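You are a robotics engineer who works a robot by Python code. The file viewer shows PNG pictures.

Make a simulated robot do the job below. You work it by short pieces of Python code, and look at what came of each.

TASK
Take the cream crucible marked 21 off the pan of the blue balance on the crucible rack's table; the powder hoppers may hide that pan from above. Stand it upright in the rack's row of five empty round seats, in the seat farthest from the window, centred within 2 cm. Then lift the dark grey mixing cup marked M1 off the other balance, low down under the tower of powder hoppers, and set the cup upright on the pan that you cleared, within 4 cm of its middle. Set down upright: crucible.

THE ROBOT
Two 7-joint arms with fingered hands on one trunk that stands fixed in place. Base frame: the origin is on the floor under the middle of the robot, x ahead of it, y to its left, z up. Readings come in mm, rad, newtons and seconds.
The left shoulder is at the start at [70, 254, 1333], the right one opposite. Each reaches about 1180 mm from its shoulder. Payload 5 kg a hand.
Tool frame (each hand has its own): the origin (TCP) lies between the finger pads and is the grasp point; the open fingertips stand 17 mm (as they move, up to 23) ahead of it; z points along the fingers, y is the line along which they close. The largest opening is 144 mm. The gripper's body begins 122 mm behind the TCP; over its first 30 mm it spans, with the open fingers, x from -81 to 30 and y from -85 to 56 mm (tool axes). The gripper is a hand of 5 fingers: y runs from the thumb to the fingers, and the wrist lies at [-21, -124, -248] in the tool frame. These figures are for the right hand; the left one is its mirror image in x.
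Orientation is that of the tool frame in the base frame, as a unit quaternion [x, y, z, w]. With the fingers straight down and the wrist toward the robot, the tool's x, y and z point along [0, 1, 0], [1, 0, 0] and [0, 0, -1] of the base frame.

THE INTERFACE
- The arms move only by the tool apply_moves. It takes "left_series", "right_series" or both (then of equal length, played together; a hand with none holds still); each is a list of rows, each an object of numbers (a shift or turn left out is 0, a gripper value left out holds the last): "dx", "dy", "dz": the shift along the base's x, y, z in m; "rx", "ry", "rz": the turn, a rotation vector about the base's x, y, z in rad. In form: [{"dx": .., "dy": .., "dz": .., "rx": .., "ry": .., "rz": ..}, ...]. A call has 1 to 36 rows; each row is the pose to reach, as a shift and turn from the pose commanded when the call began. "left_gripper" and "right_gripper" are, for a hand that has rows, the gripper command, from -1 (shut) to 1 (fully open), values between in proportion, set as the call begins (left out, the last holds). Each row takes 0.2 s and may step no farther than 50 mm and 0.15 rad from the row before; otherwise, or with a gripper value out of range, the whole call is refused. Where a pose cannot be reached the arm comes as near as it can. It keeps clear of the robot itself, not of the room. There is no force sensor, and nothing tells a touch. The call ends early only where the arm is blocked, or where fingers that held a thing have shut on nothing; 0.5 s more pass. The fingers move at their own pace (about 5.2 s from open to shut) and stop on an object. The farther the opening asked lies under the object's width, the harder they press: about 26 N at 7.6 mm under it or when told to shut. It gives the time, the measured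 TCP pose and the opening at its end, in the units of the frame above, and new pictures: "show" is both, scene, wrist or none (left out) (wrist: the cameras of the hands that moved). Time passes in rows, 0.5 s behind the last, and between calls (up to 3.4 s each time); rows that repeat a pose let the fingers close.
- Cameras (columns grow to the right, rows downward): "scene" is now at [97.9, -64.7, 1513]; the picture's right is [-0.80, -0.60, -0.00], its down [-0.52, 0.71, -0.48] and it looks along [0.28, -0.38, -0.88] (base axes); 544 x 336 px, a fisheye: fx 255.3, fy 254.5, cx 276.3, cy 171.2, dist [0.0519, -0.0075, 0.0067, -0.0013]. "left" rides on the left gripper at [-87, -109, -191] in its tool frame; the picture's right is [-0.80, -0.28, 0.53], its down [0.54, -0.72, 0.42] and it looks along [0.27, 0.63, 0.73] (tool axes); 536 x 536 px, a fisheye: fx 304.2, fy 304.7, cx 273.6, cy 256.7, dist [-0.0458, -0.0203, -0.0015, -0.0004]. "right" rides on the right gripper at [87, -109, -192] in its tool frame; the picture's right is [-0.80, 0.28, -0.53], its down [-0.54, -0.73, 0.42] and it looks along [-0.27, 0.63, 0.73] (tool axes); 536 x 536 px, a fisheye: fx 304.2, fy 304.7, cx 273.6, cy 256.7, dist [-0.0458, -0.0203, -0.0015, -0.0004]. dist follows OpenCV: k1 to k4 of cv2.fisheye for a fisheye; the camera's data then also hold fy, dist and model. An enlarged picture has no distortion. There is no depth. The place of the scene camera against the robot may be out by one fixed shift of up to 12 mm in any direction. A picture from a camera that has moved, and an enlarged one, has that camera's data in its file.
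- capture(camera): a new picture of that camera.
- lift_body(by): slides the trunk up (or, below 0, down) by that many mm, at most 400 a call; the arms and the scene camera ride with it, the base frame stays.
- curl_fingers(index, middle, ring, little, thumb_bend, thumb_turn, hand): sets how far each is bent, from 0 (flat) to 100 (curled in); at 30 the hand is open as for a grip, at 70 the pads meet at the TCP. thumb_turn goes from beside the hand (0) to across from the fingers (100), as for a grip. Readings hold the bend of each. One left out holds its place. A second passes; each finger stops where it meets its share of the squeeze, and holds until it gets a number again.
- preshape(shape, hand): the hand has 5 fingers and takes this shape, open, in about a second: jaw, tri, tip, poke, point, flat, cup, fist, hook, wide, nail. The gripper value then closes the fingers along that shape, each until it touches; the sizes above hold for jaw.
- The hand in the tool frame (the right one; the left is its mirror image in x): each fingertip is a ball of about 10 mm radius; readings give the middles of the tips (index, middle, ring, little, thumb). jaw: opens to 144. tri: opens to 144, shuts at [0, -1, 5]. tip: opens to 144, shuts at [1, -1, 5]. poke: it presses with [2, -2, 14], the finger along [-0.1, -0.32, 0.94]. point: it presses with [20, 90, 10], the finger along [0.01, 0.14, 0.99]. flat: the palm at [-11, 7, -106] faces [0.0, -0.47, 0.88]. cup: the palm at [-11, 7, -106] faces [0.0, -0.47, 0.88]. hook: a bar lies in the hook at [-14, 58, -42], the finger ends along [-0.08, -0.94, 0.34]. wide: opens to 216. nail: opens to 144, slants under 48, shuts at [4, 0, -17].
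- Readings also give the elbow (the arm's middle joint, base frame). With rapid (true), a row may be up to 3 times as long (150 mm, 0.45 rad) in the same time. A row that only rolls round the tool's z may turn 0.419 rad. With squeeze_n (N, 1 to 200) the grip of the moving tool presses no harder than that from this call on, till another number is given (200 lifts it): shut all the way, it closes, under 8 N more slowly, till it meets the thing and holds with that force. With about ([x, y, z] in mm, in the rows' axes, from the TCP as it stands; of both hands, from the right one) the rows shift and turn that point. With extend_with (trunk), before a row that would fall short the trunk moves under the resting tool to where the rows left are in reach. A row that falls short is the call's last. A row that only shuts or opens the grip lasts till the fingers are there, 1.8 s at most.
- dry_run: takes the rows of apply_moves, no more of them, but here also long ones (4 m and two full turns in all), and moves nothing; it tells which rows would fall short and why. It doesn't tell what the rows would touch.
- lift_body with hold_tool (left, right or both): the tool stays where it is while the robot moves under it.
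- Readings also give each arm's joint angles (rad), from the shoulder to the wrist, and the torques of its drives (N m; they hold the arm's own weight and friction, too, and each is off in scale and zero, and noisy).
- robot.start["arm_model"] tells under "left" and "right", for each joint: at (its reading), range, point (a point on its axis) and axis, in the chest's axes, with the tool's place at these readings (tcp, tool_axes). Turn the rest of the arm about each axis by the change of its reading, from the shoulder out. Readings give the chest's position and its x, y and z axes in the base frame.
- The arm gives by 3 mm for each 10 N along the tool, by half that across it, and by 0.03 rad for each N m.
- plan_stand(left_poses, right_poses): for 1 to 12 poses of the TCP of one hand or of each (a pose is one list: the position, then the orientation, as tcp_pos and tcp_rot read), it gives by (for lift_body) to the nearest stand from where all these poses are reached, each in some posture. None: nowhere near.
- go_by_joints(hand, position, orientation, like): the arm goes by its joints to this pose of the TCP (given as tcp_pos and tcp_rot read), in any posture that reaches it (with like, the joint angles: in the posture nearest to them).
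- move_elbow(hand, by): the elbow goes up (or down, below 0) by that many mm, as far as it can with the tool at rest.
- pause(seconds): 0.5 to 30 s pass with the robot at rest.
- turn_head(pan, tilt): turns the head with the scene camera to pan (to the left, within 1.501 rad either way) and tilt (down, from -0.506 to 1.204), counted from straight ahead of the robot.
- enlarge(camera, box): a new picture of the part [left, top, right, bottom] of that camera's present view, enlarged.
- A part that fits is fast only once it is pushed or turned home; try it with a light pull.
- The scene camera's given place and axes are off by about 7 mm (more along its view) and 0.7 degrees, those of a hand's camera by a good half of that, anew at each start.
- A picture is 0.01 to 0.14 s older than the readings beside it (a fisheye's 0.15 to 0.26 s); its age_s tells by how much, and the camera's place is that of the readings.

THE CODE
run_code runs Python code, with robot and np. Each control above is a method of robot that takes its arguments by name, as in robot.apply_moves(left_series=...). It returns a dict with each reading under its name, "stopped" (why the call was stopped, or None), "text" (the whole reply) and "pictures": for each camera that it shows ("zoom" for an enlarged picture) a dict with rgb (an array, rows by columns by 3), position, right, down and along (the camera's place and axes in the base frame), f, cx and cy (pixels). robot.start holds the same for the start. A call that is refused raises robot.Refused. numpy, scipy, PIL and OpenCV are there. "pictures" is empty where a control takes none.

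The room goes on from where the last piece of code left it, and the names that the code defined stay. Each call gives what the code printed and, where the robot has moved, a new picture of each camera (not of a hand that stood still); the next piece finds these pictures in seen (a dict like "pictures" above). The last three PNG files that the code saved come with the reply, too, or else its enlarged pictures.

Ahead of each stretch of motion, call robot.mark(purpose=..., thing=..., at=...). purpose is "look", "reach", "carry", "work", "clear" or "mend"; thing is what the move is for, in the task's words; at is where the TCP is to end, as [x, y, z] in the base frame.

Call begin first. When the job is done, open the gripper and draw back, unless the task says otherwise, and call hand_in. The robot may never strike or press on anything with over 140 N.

Request:
begin()

```text
The code runs in /workdir/runs/start0.
time_s: 0.0
left_tcp_pos: [415.7, -31.3, 922.4]
left_tcp_rot: [0.707, 0.707, 0.0, 0.0]
left_gripper_width: 143.7
left_shape: jaw
left_bend: [30.0, 30.0, 30.0, 30.0, 30.0, 97.0]
left_fingertips: [[-8.8, 80.7, 4.8], [16.6, 81.7, 6.2], [39.3, 82.6, -0.3], [60.4, 79.9, -26.3], [0.3, -83.2, 3.3]]
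left_joint angles: [-0.119, -0.103, -0.803, 2.438, -0.606, -1.843, 0.412]
left_joint torques: [9.18, -13.49, -2.38, 13.11, -0.97, 2.22, 0.04]
left_elbow: [39.3, 181.5, 872.8]
right_tcp_pos: [520.1, -605.1, 971.2]
right_tcp_rot: [0.707, 0.707, -0.001, -0.001]
right_gripper_width: 143.6
right_shape: jaw
right_bend: [30.0, 30.0, 30.0, 30.0, 30.0, 97.0]
right_fingertips: [[9.0, 80.6, 5.3], [-15.8, 81.9, 6.2], [-39.0, 82.9, -0.8], [-61.1, 79.7, -25.3], [0.3, -82.9, 2.9]]
right_joint angles: [-0.653, 1.079, 0.696, 2.121, 1.091, -1.121, 0.225]
right_joint torques: [7.68, 23.09, 11.8, 4.38, -0.5, 2.07, 0.06]
right_elbow: [-31.5, -679.3, 1158.3]
trunk travel left (down, up): [-431.0, 509.0]
chest position: [3.0, -4.1, 1332.5]
chest axes: [[1.0, -0.0004, -0.0022], [0.0004, 1.0, 0.0031], [0.0022, -0.0031, 1.0]]
head pan, tilt: [-0.93, 1.07]
at 0 s; pictures: scene, right, left
```

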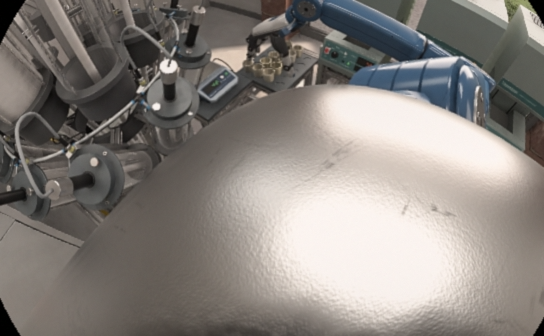

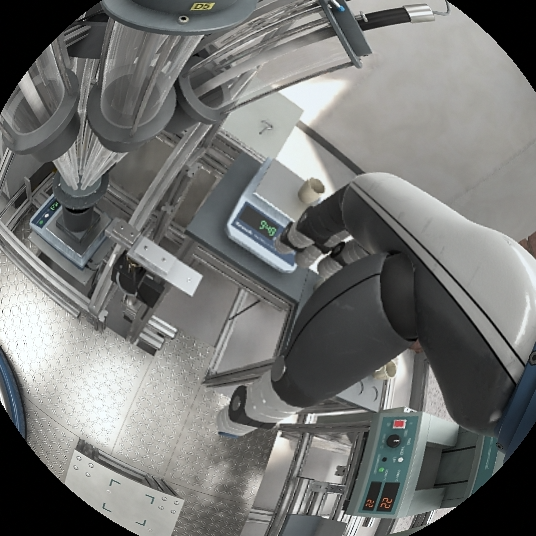

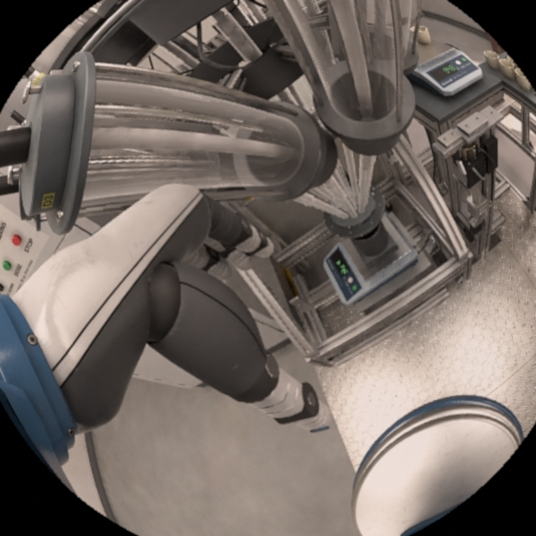

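```python
import json
s=robot.start
for k,v in s.items():
    if k not in('pictures','text'): print(k, v)
for k,p in s['pictures'].items():
    print(k,{a:(b if a!='rgb' else b.shape) for a,b in p.items()})
z=robot.enlarge(camera='scene',box=[180,10,340,110])
z2=robot.enlarge(camera='right',box=[200,130,360,290])
z3=robot.enlarge(camera='left',box=[400,0,536,136])
```

```text
stopped None
time_s 0.0
left_tcp_pos [415.7, -31.3, 922.4]
left_tcp_rot [0.707, 0.707, 0.0, 0.0]
left_gripper_width 143.7
left_shape jaw
left_bend [30.0, 30.0, 30.0, 30.0, 30.0, 97.0]
left_fingertips [[-8.8, 80.7, 4.8], [16.6, 81.7, 6.2], [39.3, 82.6, -0.3], [60.4, 79.9, -26.3], [0.3, -83.2, 3.3]]
left_joint angles [-0.119, -0.103, -0.803, 2.438, -0.606, -1.843, 0.412]
left_joint torques [9.18, -13.49, -2.38, 13.11, -0.97, 2.22, 0.04]
left_elbow [39.3, 181.5, 872.8]
right_tcp_pos [520.1, -605.1, 971.2]
right_tcp_rot [0.707, 0.707, -0.001, -0.001]
right_gripper_width 143.6
right_shape jaw
right_bend [30.0, 30.0, 30.0, 30.0, 30.0, 97.0]
right_fingertips [[9.0, 80.6, 5.3], [-15.8, 81.9, 6.2], [-39.0, 82.9, -0.8], [-61.1, 79.7, -25.3], [0.3, -82.9, 2.9]]
right_joint angles [-0.653, 1.079, 0.696, 2.121, 1.091, -1.121, 0.225]
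right_joint torques [7.68, 23.09, 11.8, 4.38, -0.5, 2.07, 0.06]
right_elbow [-31.5, -679.3, 1158.3]
trunk travel left (down, up) [-431.0, 509.0]
chest position [3.0, -4.1, 1332.5]
chest axes [[1.0, -0.0004, -0.0022], [0.0004, 1.0, 0.0031], [0.0022, -0.0031, 1.0]]
head pan, tilt [-0.93, 1.07]
arm_model {'left': {'at': [-0.11868, -0.10315, -0.80338, 2.43788, -0.6065, -1.84342, 0.41242], 'range': [[-1.15192, 2.96706], [-0.40143, 2.56563], [-2.56563, 2.56563], [0.03491, 2.51327], [-2.86234, 2.86234], [-2.00713, 2.00713], [-3.00197, 3.00197]], 'point': [[67.1, 175.8, 0.0], [67.1, 257.8, -0.2], [50.9, 243.0, -138.9], [37.5, 183.1, -462.6], [128.3, 108.6, -381.5], [286.9, -3.7, -161.3], [320.1, -4.0, -205.1]], 'axis': [[0.0, -1.0, 0.0031], [0.9932, -0.0004, -0.1163], [0.1157, 0.106, 0.9876], [-0.7065, -0.6901, 0.1568], [-0.5399, 0.3823, -0.7499], [-0.3197, -0.9173, -0.2375], [-0.6045, 0.0044, 0.7966]], 'slides': [False, False, False, False, False, False, False], 'tcp': [412.0, -26.4, -408.9], 'tool_axes': [[0.0004, 1.0, -0.0052], [1.0, -0.0004, 0.0033], [0.0033, -0.0052, -1.0]]}, 'right': {'at': [-0.65258, 1.07844, 0.69639, 2.1204, 1.09013, -1.1212, 0.22515], 'range': [[-1.15192, 2.96706], [-0.40143, 2.56563], [-2.56563, 2.56563], [0.03491, 2.51327], [-2.86234, 2.86234], [-2.00713, 2.00713], [-3.00197, 3.00197]], 'point': [[67.1, -167.6, 1.1], [67.1, -249.6, 1.4], [26.9, -373.5, -51.1], [-33.3, -673.2, -173.9], [108.6, -677.3, -160.0], [391.2, -617.9, -106.2], [424.4, -618.1, -150.0]], 'axis': [[0.0, -1.0, 0.0031], [-0.7959, 0.0019, 0.6055], [-0.2862, -0.8824, -0.3735], [-0.1011, -0.3598, 0.9275], [0.962, 0.2023, 0.1833], [0.1781, -0.974, 0.1401], [0.6045, -0.0041, -0.7966]], 'slides': [False, False, False, False, False, False, False], 'tcp': [516.3, -597.8, -354.1], 'tool_axes':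 [[-0.0003, 1.0, -0.0053], [1.0, 0.0003, 0.0033], [0.0033, -0.0053, -1.0]]}}
scene {'position': array([  97.9,  -64.7, 1513. ]), 'right': array([-8.025e-01, -5.966e-01, -1.000e-04]), 'down': array([-0.5246,  0.7057, -0.4763]), 'along': array([ 0.2842, -0.3822, -0.8793]), 'f': 255.3, 'cx': 276.3, 'cy': 171.2, 'fy': 254.5, 'dist': array([ 0.0519, -0.0075,  0.0067, -0.0013]), 'model': 'fisheye', 'age_s': 0.218, 'rgb': (336, 544, 3)}
right {'position': array([ 410.6, -517. , 1163.2]), 'right': array([ 0.2842, -0.7964,  0.5338]), 'down': array([-0.7262, -0.5423, -0.4225]), 'along': array([ 0.626 , -0.2676, -0.7325]), 'f': 304.2, 'cx': 273.6, 'cy': 256.7, 'fy': 304.7, 'dist': array([-0.0458, -0.0203, -0.0015, -0.0004]), 'model': 'fisheye', 'age_s': 0.25, 'rgb': (536, 536, 3)}
left {'position': array([ 308.1, -118.8, 1114. ]), 'right': array([-0.2843, -0.7965, -0.5336]), 'down': array([-0.7265,  0.5422, -0.4222]), 'along': array([ 0.6257,  0.2676, -0.7328]), 'f': 304.2, 'cx': 273.6, 'cy': 256.7, 'fy': 304.7, 'dist': array([-0.0458, -0.0203, -0.0015, -0.0004]), 'model': 'fisheye', 'age_s': 0.202, 'rgb': (536, 536, 3)}
at 0 s; pictures: 002_zoom.png, 003_zoom.png, 004_zoom.png
```

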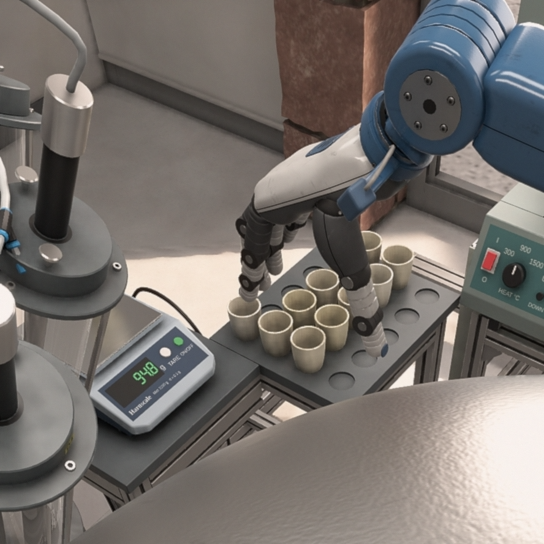

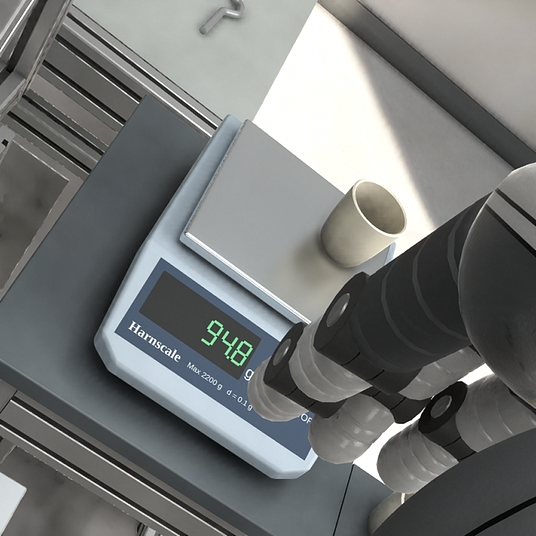

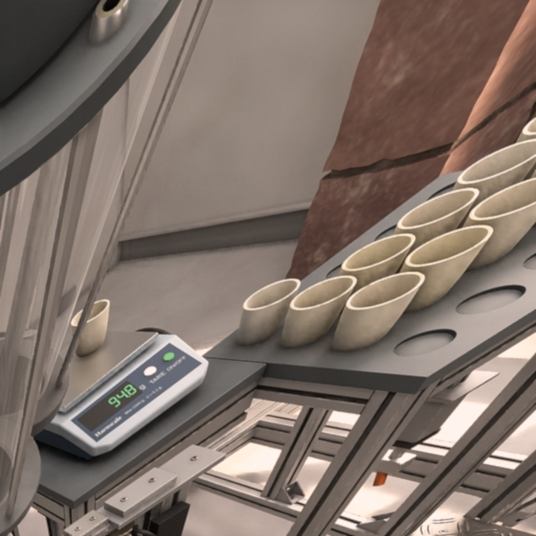

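```python
import cv2
from PIL import Image, ImageDraw
from scipy.spatial.transform import Rotation as Rot
def ray(p,u,v):
    f=p['f'];fy=p.get('fy',f) or f
    x=(u-p['cx'])/f;y=(v-p['cy'])/fy
    if p.get('model')=='fisheye':
        k=p['dist'];td=np.hypot(x,y);t=td
        for _ in range(30):
            t=t-(t*(1+k[0]*t**2+k[1]*t**4+k[2]*t**6+k[3]*t**8)-td)/(1+3*k[0]*t**2+5*k[1]*t**4+7*k[2]*t**6+9*k[3]*t**8)
        d=np.array([np.sin(t)*x/max(td,1e-9),np.sin(t)*y/max(td,1e-9),np.cos(t)])
    else: d=np.array([x,y,1.])
    d=d[0]*np.array(p['right'])+d[1]*np.array(p['down'])+d[2]*np.array(p['along'])
    return np.array(p['position'],float),d/np.linalg.norm(d)
def proj(p,X):
    d=np.array(X,float)-p['position']
    c=np.array([d@p['right'],d@p['down'],d@p['along']])
    f=p['f'];fy=p.get('fy',f) or f
    if p.get('model')=='fisheye':
        r=np.hypot(c[0],c[1]);t=np.arctan2(r,c[2]);k=p['dist']
        td=t*(1+k[0]*t**2+k[1]*t**4+k[2]*t**6+k[3]*t**8)
        return np.array([p['cx']+f*td*c[0]/r,p['cy']+fy*td*c[1]/r])
    return np.array([p['cx']+f*c[0]/c[2],p['cy']+fy*c[1]/c[2]])
def tri(*obs):
    A=np.zeros((3,3));b=np.zeros(3);R=[]
    for p,u,v in obs:
        o,d=ray(p,u,v);M=np.eye(3)-np.outer(d,d);A+=M;b+=M@o;R.append((o,M))
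    X=np.linalg.solve(A,b)
    return X.round(1),[round(float(np.linalg.norm(M@(X-o))),1) for o,M in R]
def onz(p,u,v,z):
    o,d=ray(p,u,v);return (o+d*(z-o[2])/d[2]).round(1)
Z={}
def zoom(name,cam,box):
    r=robot.enlarge(camera=cam,box=box);Z[name]=r['pictures']['zoom'];return Z[name]
Z['s1']=z['pictures']['zoom'];Z['r1']=z2['pictures']['zoom'];Z['l1']=z3['pictures']['zoom']
print({a:b for a,b in Z['s1'].items() if a!='rgb'})
P0=s['pictures']
zoom('r2','right',[10,150,150,290]);zoom('l2','left',[300,170,440,310]);zoom('s2','scene',[0,0,240,240])
```

```text
{'position': array([  97.9,  -64.7, 1513. ]), 'right': array([-8.025e-01, -5.966e-01, -1.000e-04]), 'down': array([-0.5246,  0.7057, -0.4763]), 'along': array([ 0.2842, -0.3822, -0.8793]), 'f': 739.5, 'cx': 330.9, 'cy': 640.2, 'age_s': 0.218}
at 0 s; pictures: 005_zoom.png, 006_zoom.png, 007_zoom.png
```

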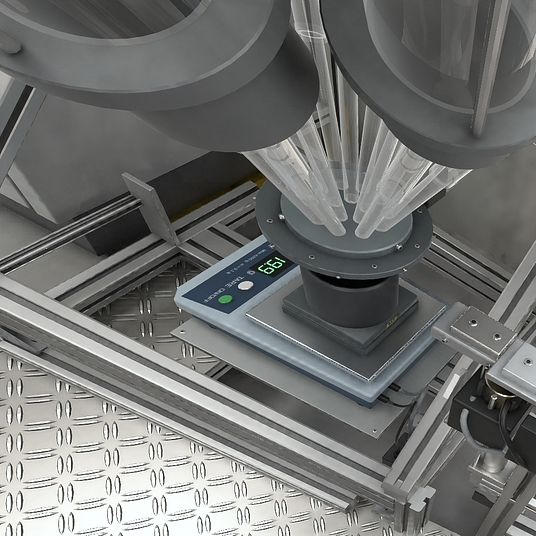

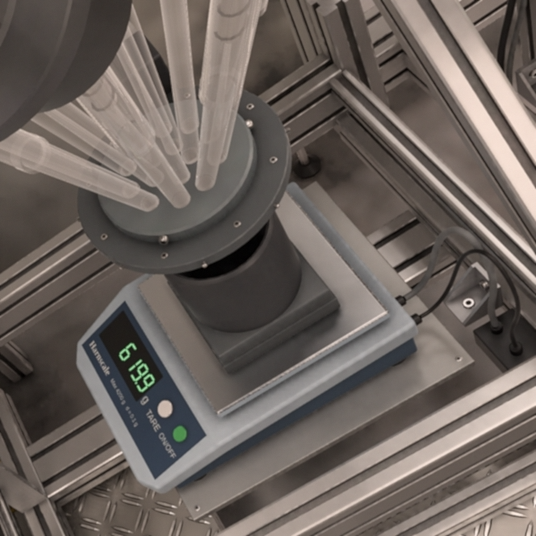

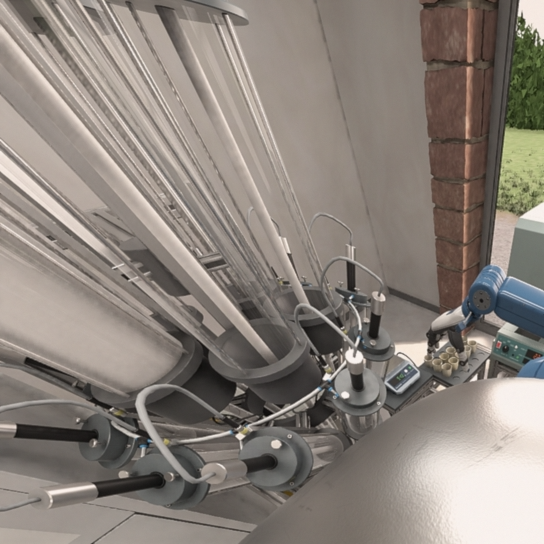

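```python
r2,l2=Z['r2'],Z['l2']
print('pan',tri((r2,246,313),(l2,219,414)),tri((r2,370,380),(l2,388,314)),tri((r2,447,305),(l2,287,193)))
print('green btn',tri((r2,226,299),(l2,180,434)),'white',tri((r2,245,285),(l2,166,409)))
zoom('r3','right',[48,172,120,244]);zoom('l3','left',[325,190,415,280]);zoom('s3','scene',[235,35,315,100])
```

```text
pan (array([751.7, -61.4, 229.3]), [3.4, 3.4]) (array([ 755.3, -241.8,  221.8]), [3.9, 3.9]) (array([ 939. , -241.1,  219.7]), [1.8, 1.8])
green btn (array([766.4, -16.2, 203.4]), [4.6, 4.6]) white (array([797.8, -16.8, 206.7]), [4.3, 4.3])
at 0 s; pictures: 008_zoom.png, 009_zoom.png, 010_zoom.png
```

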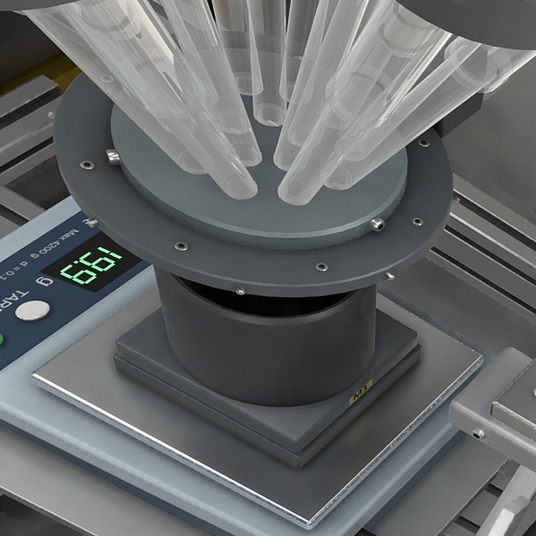

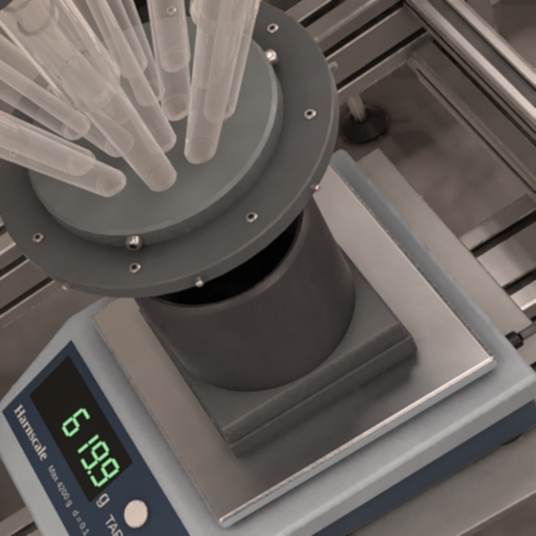

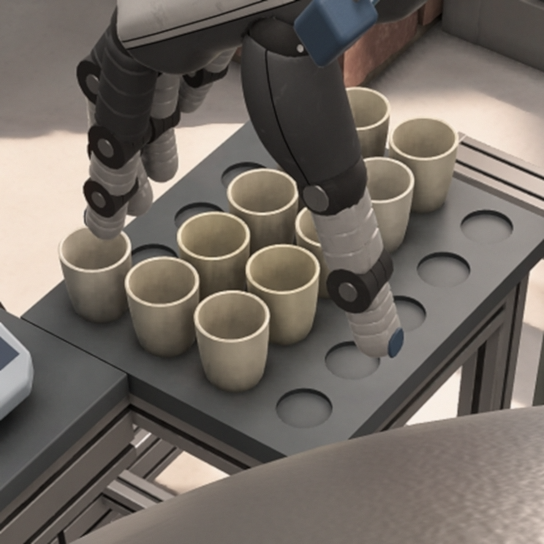

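```python
s1,s3,l1,l3,r1,r3=[Z[k] for k in 's1 s3 l1 l3 r1 r3'.split()]
print('seat1',tri((s3,304,407),(l1,425,342)))
print('seat2',tri((s3,353,359),(l1,490,299)))
print('cruc rim A',tri((s3,232,315),(l1,385,290)))
print('cruc rim B',tri((s3,162,280),(l1,323,294)))
print('cruc rim C',tri((s3,95,249),(l1,271,294)))
print('table junction',tri((s3,128,374),(l1,267,364)))
print('green',tri((s1,179,341),(l1,168,356)),'white',tri((s1,166,353),(l1,150,370)))
print('cruc21 rim',tri((r1,380,207),(l1,90,311)))
print('display 8',tri((r1,240,352),(l1,128,391),(s1,152,369)))
print('pan corners low',tri((r3,32,376),(l3,221,522)),tri((r3,307,526),(l3,495,360)))
print('foot top corners',tri((r3,116,341),(l3,221,429)),tri((r3,297,443),(l3,411,334)))
print('foot bottom corners',tri((r3,118,369),(l3,237,457)),tri((r3,298,468),(l3,416,357)))
print('disc screws',tri((r3,87,165),(l3,135,267)),tri((r3,181,246),(l3,252,216)),tri((r3,322,267),(l3,310,113)),tri((r3,418,221),(l3,272,28)))
print('disc side screws',tri((r3,92,222),(l3,199,283)),tri((r3,241,291),(l3,317,187)))
print('disc balls',tri((r3,113,157),(l3,134,242)),tri((r3,378,226),(l3,271,56)))
zoom('r4','right',[280,165,340,225]);zoom('l4','left',[405,15,455,65])
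```

```text
seat1 (array([ 739.2, -961.6,  513.5]), [0.1, 0.1])
seat2 (array([  740.3, -1037.7,   513.2]), [0.3, 0.3])
cruc rim A (array([ 812.8, -954.7,  580.2]), [0.5, 0.5])
cruc rim B (array([ 892.5, -957.9,  575.7]), [0.1, 0.1])
cruc rim C (array([ 958.7, -943.7,  586.7]), [2.4, 2.4])
table junction (array([ 894.4, -902.1,  511.9]), [1.7, 1.7])
green (array([ 987.1, -793. ,  594.3]), [4.0, 4.0]) white (array([ 978.2, -750.8,  600.9]), [3.9, 3.9])
cruc21 rim (array([1110.2, -726.8,  706.9]), [2.2, 2.2])
display 8 (array([ 954.3, -691.3,  612.1]), [3.9, 5.9, 7.2])
pan corners low (array([751.1, -61.3, 228.6]), [5.3, 5.3]) (array([ 751.1, -242.3,  228.3]), [5.7, 5.7])
foot top corners (array([783.5, -92.7, 268.1]), [5.5, 5.5]) (array([ 782.4, -210.6,  258.4]), [1.0, 1.0])
foot bottom corners (array([782. , -90.4, 231.4]), [5.3, 5.3]) (array([ 784.9, -209.4,  221.1]), [3.8, 3.8])
disc screws (array([ 779.2, -106.4,  462.4]), [3.8, 3.8]) (array([ 766.4, -165.9,  462.3]), [3.9, 3.9]) (array([ 800.9, -216.9,  460.4]), [4.0, 4.0]) (array([ 862.2, -229.6,  458.8]), [3.7, 3.7])
disc side screws (array([ 755.6, -127.5,  454.8]), [3.5, 3.5]) (array([ 765.3, -198.5,  454.5]), [4.0, 4.0])
disc balls (array([ 788.5, -112.9,  467.8]), [3.9, 3.9]) (array([ 841.7, -219.7,  464.2]), [4.3, 4.3])
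at 0 s; pictures: 011_zoom.png, 012_zoom.png
```

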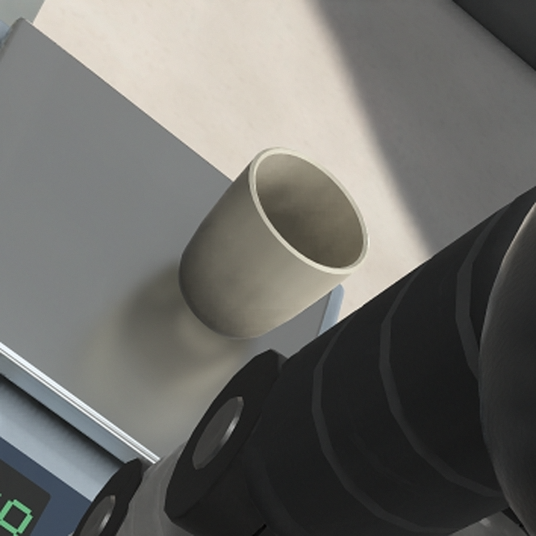

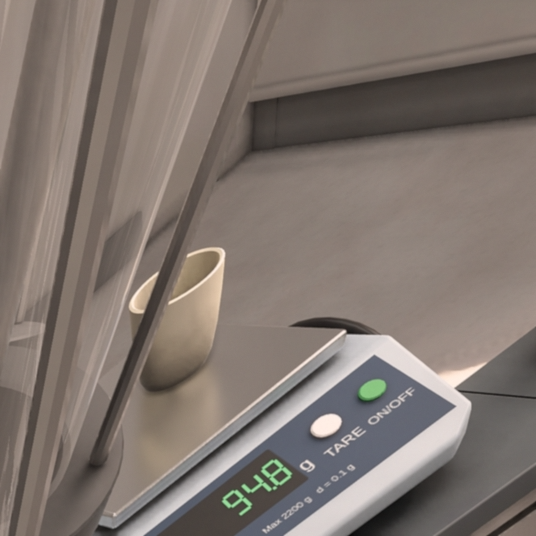

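```python
import time
SN={}
def snap(name,cam,step=134,boxes=None):
    base=robot.capture(camera=cam)['pictures'][cam]
    H,W=base['rgb'].shape[:2];tiles=[]
    if boxes is None:
        nx=int(np.ceil(W/step));ny=int(np.ceil(H/step));boxes=[]
        for i in np.linspace(0,W-step,nx):
            for j in np.linspace(0,H-step,ny):
                boxes.append([int(i),int(j),int(i)+step,int(j)+step])
    for b in boxes:
        try: tiles.append(robot.enlarge(camera=cam,box=b)['pictures']['zoom'])
        except Exception as e: print(b,str(e)[:80])
    SN[name]=dict(base=base,tiles=tiles)
def projN(p,D):
    c=np.stack([D@p['right'],D@p['down'],D@p['along']],-1)
    f=p['f'];fy=p.get('fy',f) or f
    if p.get('model')=='fisheye':
        r=np.hypot(c[...,0],c[...,1])+1e-12;t=np.arctan2(r,c[...,2]);k=p['dist']
        td=t*(1+k[0]*t**2+k[1]*t**4+k[2]*t**6+k[3]*t**8)
        u=p['cx']+f*td*c[...,0]/r;v=p['cy']+fy*td*c[...,1]/r;ok=t<1.45
    else:
        zz=np.maximum(c[...,2],1e-6);u=p['cx']+f*c[...,0]/zz;v=p['cy']+fy*c[...,1]/zz;ok=c[...,2]>0
    H,W=p['rgb'].shape[:2]
    return u.astype(np.float32),v.astype(np.float32),ok&(u>=0)&(v>=0)&(u<=W-1)&(v<=H-1)
V={}
def view(name,X,fov,out,size=900,up=(0,0,1),save=True,grid=False):
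    sn=SN[name];o=np.array(sn['base']['position'],float)
    a=np.array(X,float)-o;a/=np.linalg.norm(a);r=np.cross(a,up);r/=np.linalg.norm(r);d=np.cross(a,r)
    f=size/2/np.tan(np.radians(fov/2));c=(size-1)/2
    uu,vv=np.meshgrid(np.arange(size),np.arange(size))
    D=((uu-c)/f)[...,None]*r+((vv-c)/f)[...,None]*d+a
    img=np.zeros((size,size,3),np.uint8)
    for p in [sn['base']]+sorted(sn['tiles'],key=lambda t:t['f']):
        u,v,ok=projN(p,D)
        if ok.any():
            w=cv2.remap(np.ascontiguousarray(p['rgb']),np.clip(u,-5,2000),np.clip(v,-5,2000),cv2.INTER_CUBIC,borderMode=cv2.BORDER_REPLICATE);img[ok]=w[ok]
    V[out]=dict(rgb=img,position=o,right=r,down=d,along=a,f=f,cx=c,cy=c)
    if save: Image.fromarray(img).save(out+'.png')
    return V[out]
t=time.time()
snap('S0','scene',112);snap('R0','right');snap('L0','left')
print(time.time()-t)
view('R0',[850,-450,650],100,'a');view('L0',[800,-250,650],105,'b');view('S0',[750,-450,900],90,'c');
```

```text
83.5930700302124
at 0 s; pictures: a.png, b.png, c.png
```

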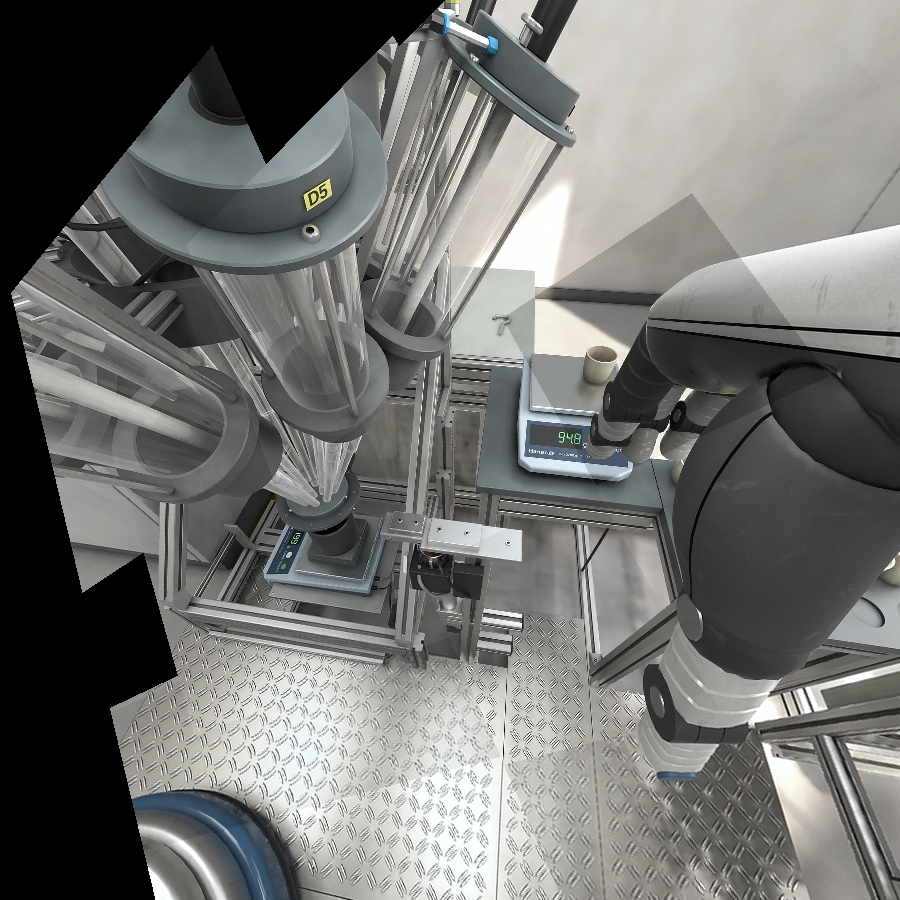

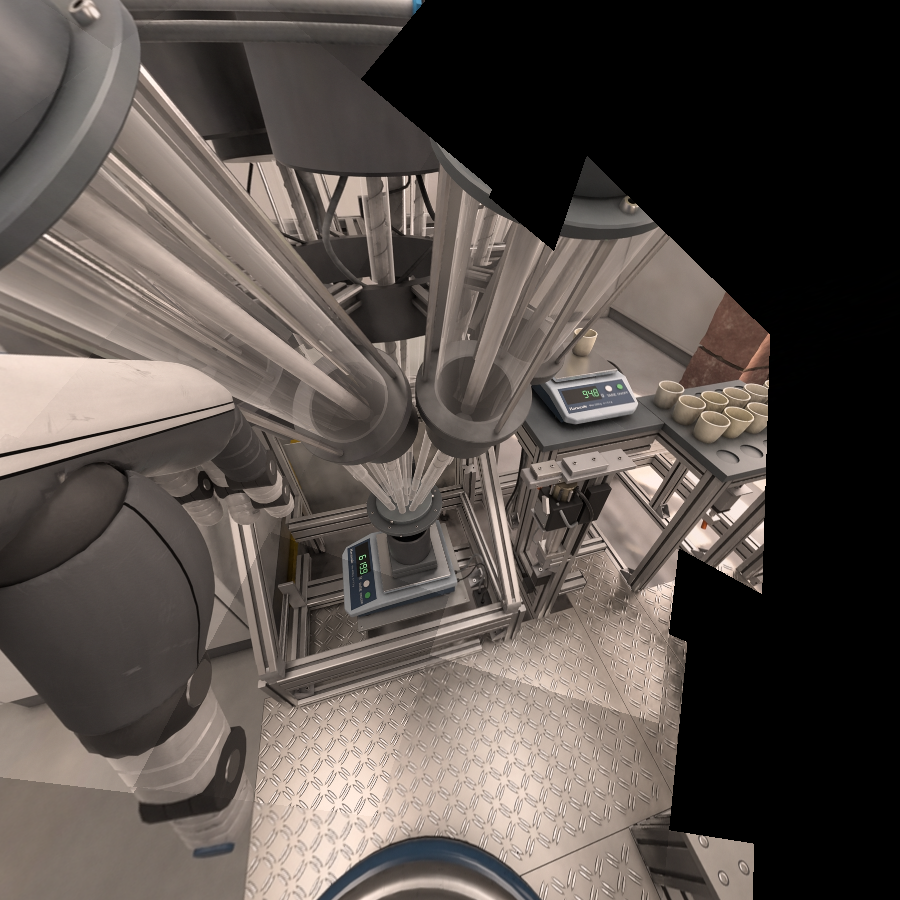

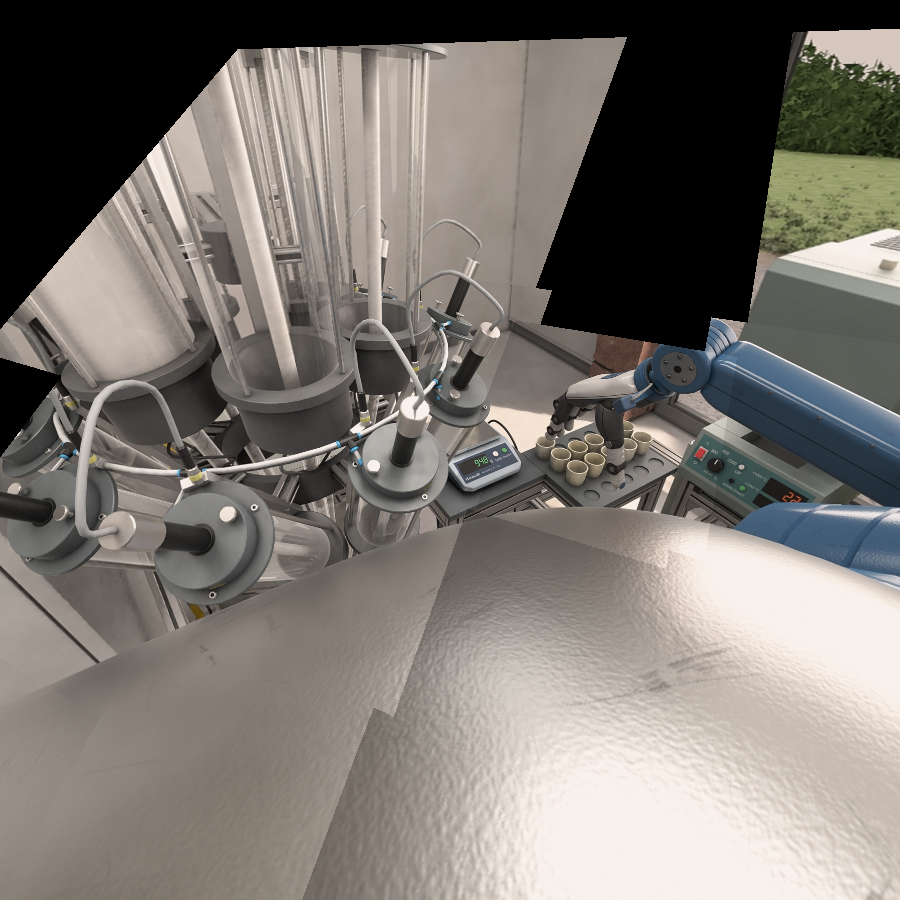

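```python
def view(name,X,fov,out,size=900,up=(0,0,1),save=True):
    sn=SN[name];o=np.array(sn['base']['position'],float)
    a=np.array(X,float)-o;a/=np.linalg.norm(a);r=np.cross(a,up);r/=np.linalg.norm(r);d=np.cross(a,r)
    f=size/2/np.tan(np.radians(fov/2));c=(size-1)/2
    uu,vv=np.meshgrid(np.arange(size),np.arange(size))
    D=((uu-c)/f)[...,None]*r+((vv-c)/f)[...,None]*d+a
    img=np.zeros((size,size,3),np.uint8)
    for p in [sn['base']]+sorted(sn['tiles'],key=lambda t:t['f']):
        u,v,ok=projN(p,D)
        if ok.any():
            w=cv2.remap(np.ascontiguousarray(p['rgb']),np.clip(u,-5,2000),np.clip(v,-5,2000),cv2.INTER_CUBIC,borderMode=cv2.BORDER_REPLICATE)
            ok&=w.max(-1)>3
            img[ok]=w[ok]
    V[out]=dict(rgb=img,position=o,right=r,down=d,along=a,f=f,cx=c,cy=c)
    if save: Image.fromarray(img).save(out+'.png')
    return V[out]
print([round(t['f']) for t in SN['S0']['tiles']],[round(t['f']) for t in SN['R0']['tiles']])
view('R0',[650,-1000,550],70,'a');view('L0',[600,250,600],100,'b');view('S0',[200,-900,700],100,'c');
```

```text
[290, 561, 286, 812, 1000, 834, 985, 1200, 1006, 831, 1029, 854, 290, 598, 285] [321, 452, 255, 338, 507, 1027, 985, 252, 533, 1053, 1003, 410, 319, 513, 460, 327]
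at 0 s; pictures: a.png, b.png, c.png
```

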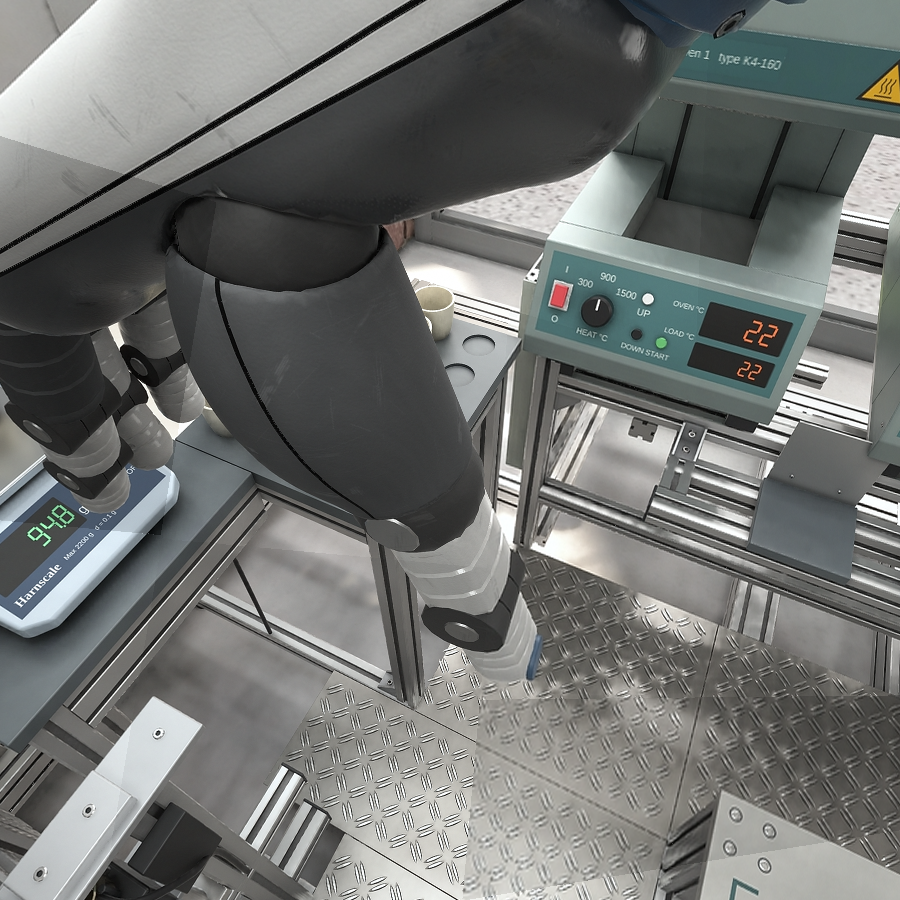

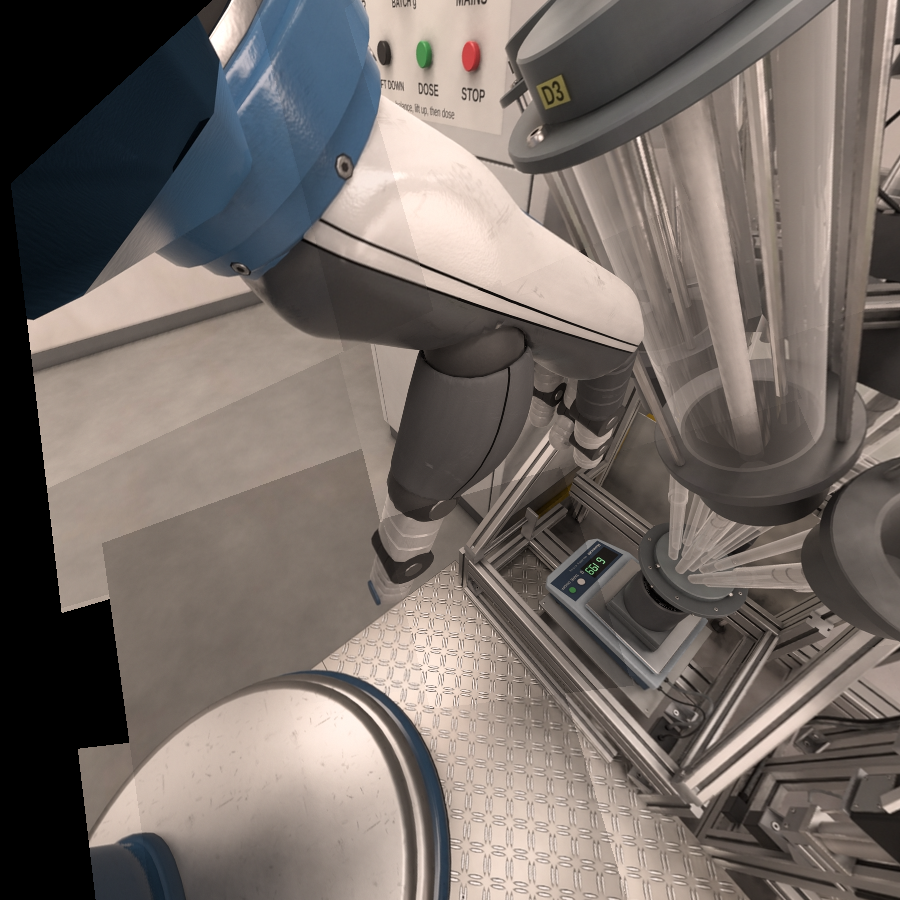

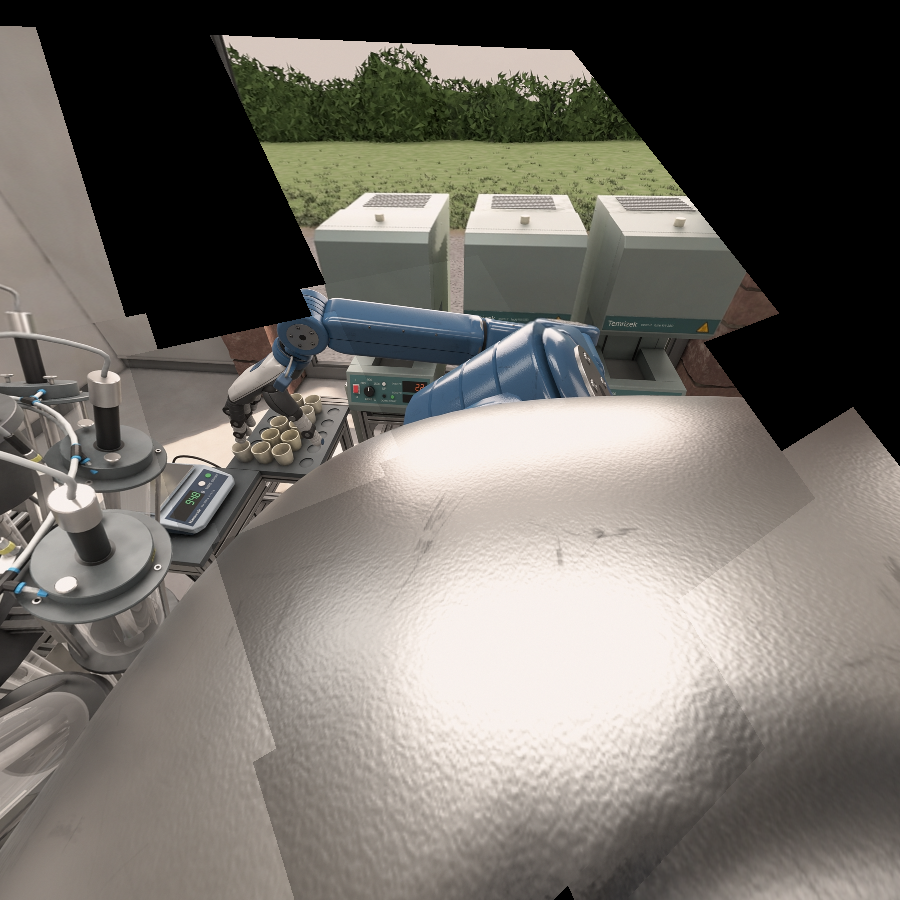

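```python
b=SN['S0']['base'];print({k:(v if k!='rgb' else (v.shape,v.dtype,v.max())) for k,v in b.items()})
for t in SN['S0']['tiles'][:4]: print({k:(v if k!='rgb' else (v.shape,v.dtype,v.max())) for k,v in t.items()})
Image.fromarray(b['rgb']).resize((1088,672)).save('a.png')
```

```text
{'position': array([  97.9,  -64.7, 1513. ]), 'right': array([-8.025e-01, -5.966e-01, -1.000e-04]), 'down': array([-0.5246,  0.7057, -0.4763]), 'along': array([ 0.2842, -0.3822, -0.8793]), 'f': 255.3, 'cx': 276.3, 'cy': 171.2, 'fy': 254.5, 'dist': array([ 0.0519, -0.0075,  0.0067, -0.0013]), 'model': 'fisheye', 'age_s': 0.218, 'rgb': ((336, 544, 3), dtype('uint8'), np.uint8(254))}
{'position': array([  97.9,  -64.7, 1513. ]), 'right': array([-8.025e-01, -5.966e-01, -1.000e-04]), 'down': array([-0.5246,  0.7057, -0.4763]), 'along': array([ 0.2842, -0.3822, -0.8793]), 'f': 290.1, 'cx': 621.9, 'cy': 621.9, 'age_s': 0.218, 'rgb': ((544, 544, 3), dtype('uint8'), np.uint8(251))}
{'position': array([  97.9,  -64.7, 1513. ]), 'right': array([-8.025e-01, -5.966e-01, -1.000e-04]), 'down': array([-0.5246,  0.7057, -0.4763]), 'along': array([ 0.2842, -0.3822, -0.8793]), 'f': 560.9, 'cx': 953.7, 'cy': 283.4, 'age_s': 0.218, 'rgb': ((544, 544, 3), dtype('uint8'), np.uint8(251))}
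{'position': array([  97.9,  -64.7, 1513. ]), 'right': array([-8.025e-01, -5.966e-01, -1.000e-04]), 'down': array([-0.5246,  0.7057, -0.4763]), 'along': array([ 0.2842, -0.3822, -0.8793]), 'f': 285.5, 'cx': 612.1, 'cy': -68.4, 'age_s': 0.218, 'rgb': ((544, 544, 3), dtype('uint8'), np.uint8(251))}
{'position': array([  97.9,  -64.7, 1513. ]), 'right': array([-8.025e-01, -5.966e-01, -1.000e-04]), 'down': array([-0.5246,  0.7057, -0.4763]), 'along': array([ 0.2842, -0.3822, -0.8793]), 'f': 812.0, 'cx': 725.8, 'cy': 738.4, 'age_s': 0.218, 'rgb': ((544, 544, 3), dtype('uint8'), np.uint8(252))}
at 0 s; pictures: a.png
```

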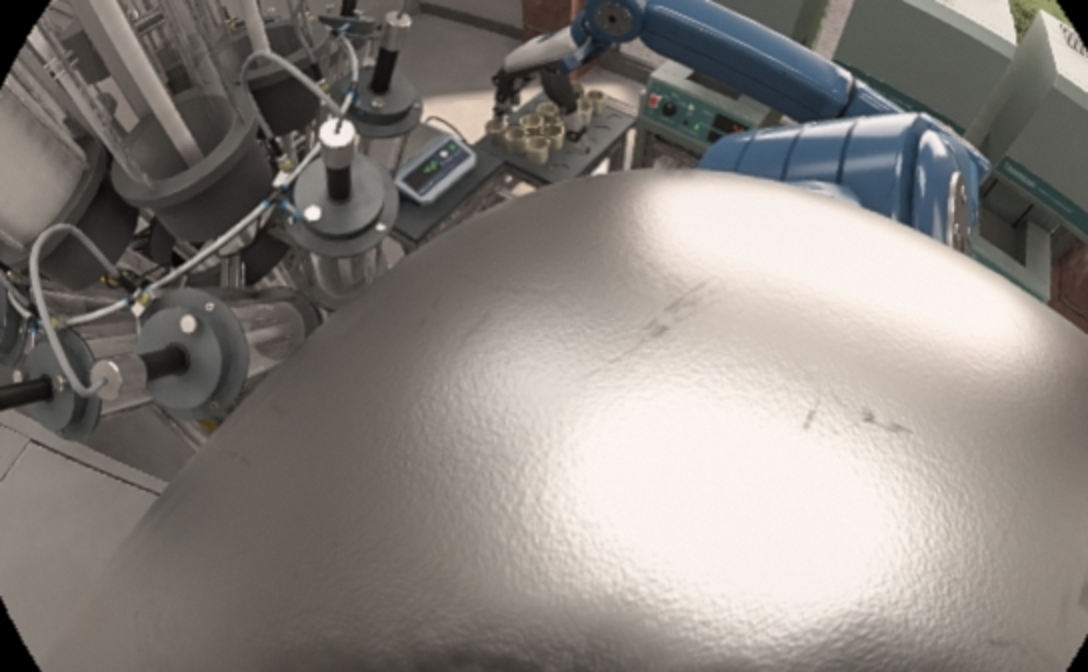

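```python
a=V['a']
print('seat5',tri((a,478,346),(s3,486,227)),'seat4',tri((a,459,374),(s3,443,269)))
print('rack corner',tri((a,521,338),(s1,464,291)))
print('junction',tri((a,254,475),(s3,128,374)),tri((a,254,475),(s3,128,374),(l1,267,364)),tri((a,254,475),(l1,267,364)))
print('junction far',tri((a,175,439),(s3,21,316)),tri((a,175,439),(l1,205,356)))
view('R0',[750,-450,1050],80,'a');view('L0',[700,-330,1000],80,'b');view('S0',[650,-280,1100],80,'c');
```

```text
seat5 (array([  656.8, -1098.5,   646.2]), [3.1, 3.1]) seat4 (array([  652.4, -1030.4,   652.8]), [0.2, 0.2])
rack corner (array([  626.4, -1177.9,   618. ]), [7.8, 7.8])
junction (array([ 818.6, -829.9,  597.4]), [4.9, 4.9]) (array([ 859.3, -863. ,  545.9]), [8.2, 8.4, 6.1]) (array([ 857.6, -859. ,  544.1]), [5.9, 5.9])
junction far (array([ 953.8, -844.5,  578.5]), [3.7, 3.7]) (array([ 978.7, -860.5,  547.5]), [1.1, 1.1])
at 0 s; pictures: a.png, b.png, c.png
```

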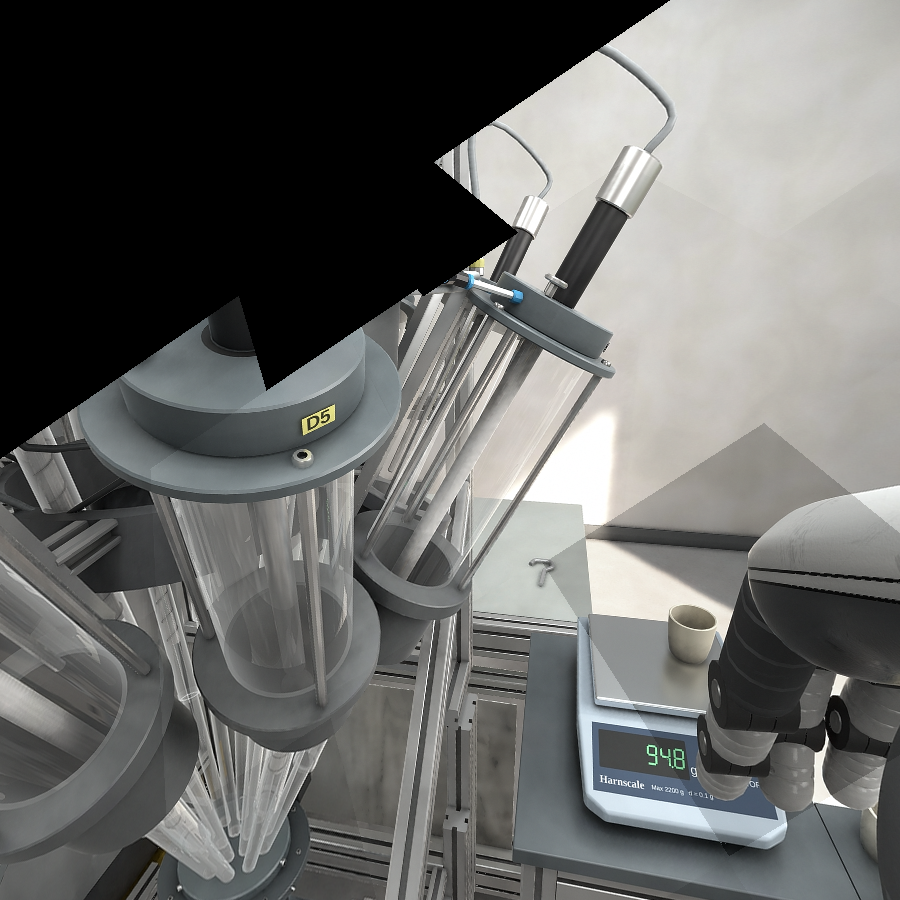

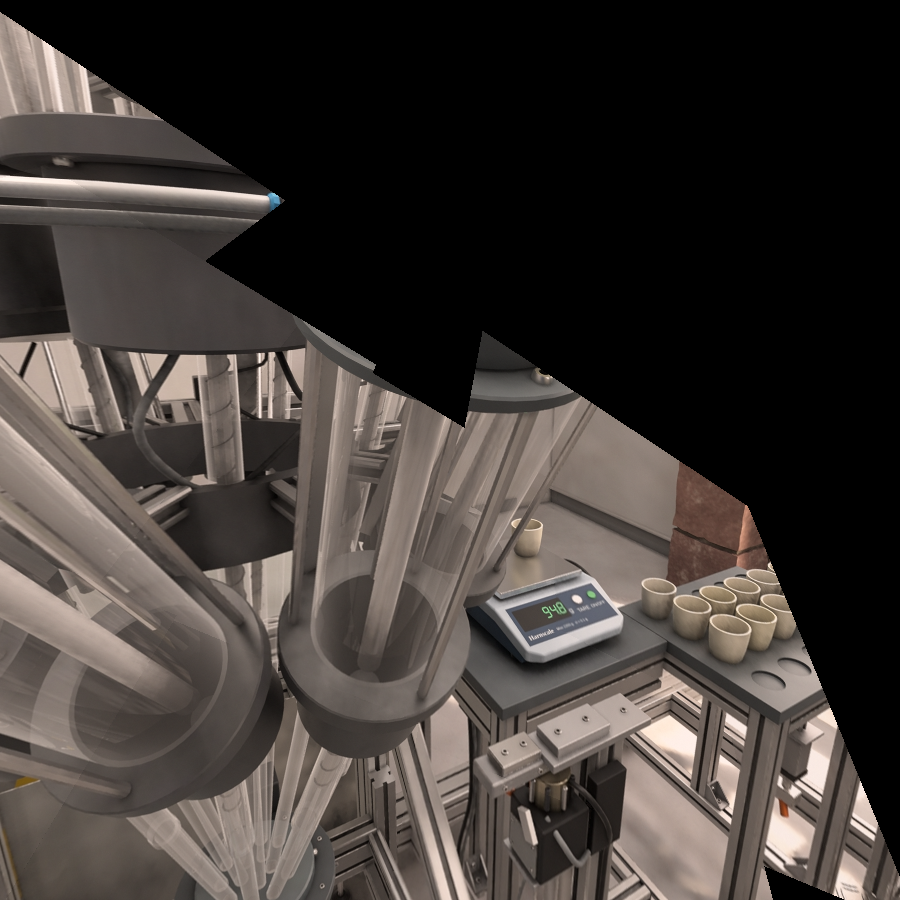

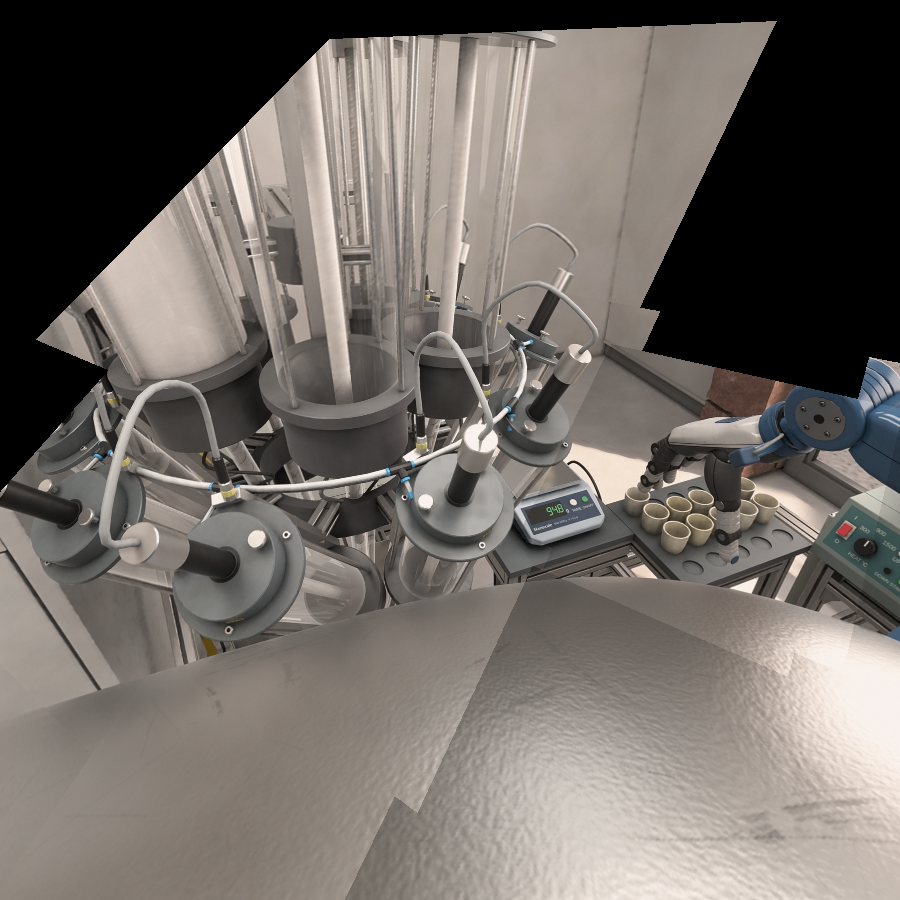

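```python
a,b,c=V['a'],V['b'],V['c']
KV=dict(a1=a,b1=b,c1=c)
print('D5 outer screw',tri((a,302,457),(c,482,545)))
print('D7 outer screw',tri((a,606,363),(c,566,445)),'motor top',tri((a,645,152),(c,581,352)))
print('D5 bottom rod foot',tri((a,322,703),(b,423,699)))
print('D5 bottom centre',tri((a,286,655),(b,376,635)))
print('D3 bottom centre',tri((a,55,725),(b,140,700)))
print('table corner',tri((a,514,851),(b,503,709)))
view('R0',[700,-350,300],60,'a');view('L0',[700,-350,300],70,'b');view('R0',[200,-600,200],70,'c');
```

```text
D5 outer screw (array([ 631.4, -345.1, 1015.7]), [74.5, 74.5])
D7 outer screw (array([ 654.9, -503.8, 1092.2]), [48.7, 48.7]) motor top (array([ 699.9, -529.9, 1197.9]), [28.0, 28.0])
D5 bottom rod foot (array([ 769.3, -319.4,  745.4]), [35.4, 35.4])
D5 bottom centre (array([ 789.9, -282.8,  801.5]), [17.6, 17.6])
D3 bottom centre (array([730.3, -84. , 796.2]), [25.7, 25.7])
table corner (array([ 850.9, -503.1,  551.8]), [4.6, 4.6])
at 0 s; pictures: a.png, b.png, c.png
```

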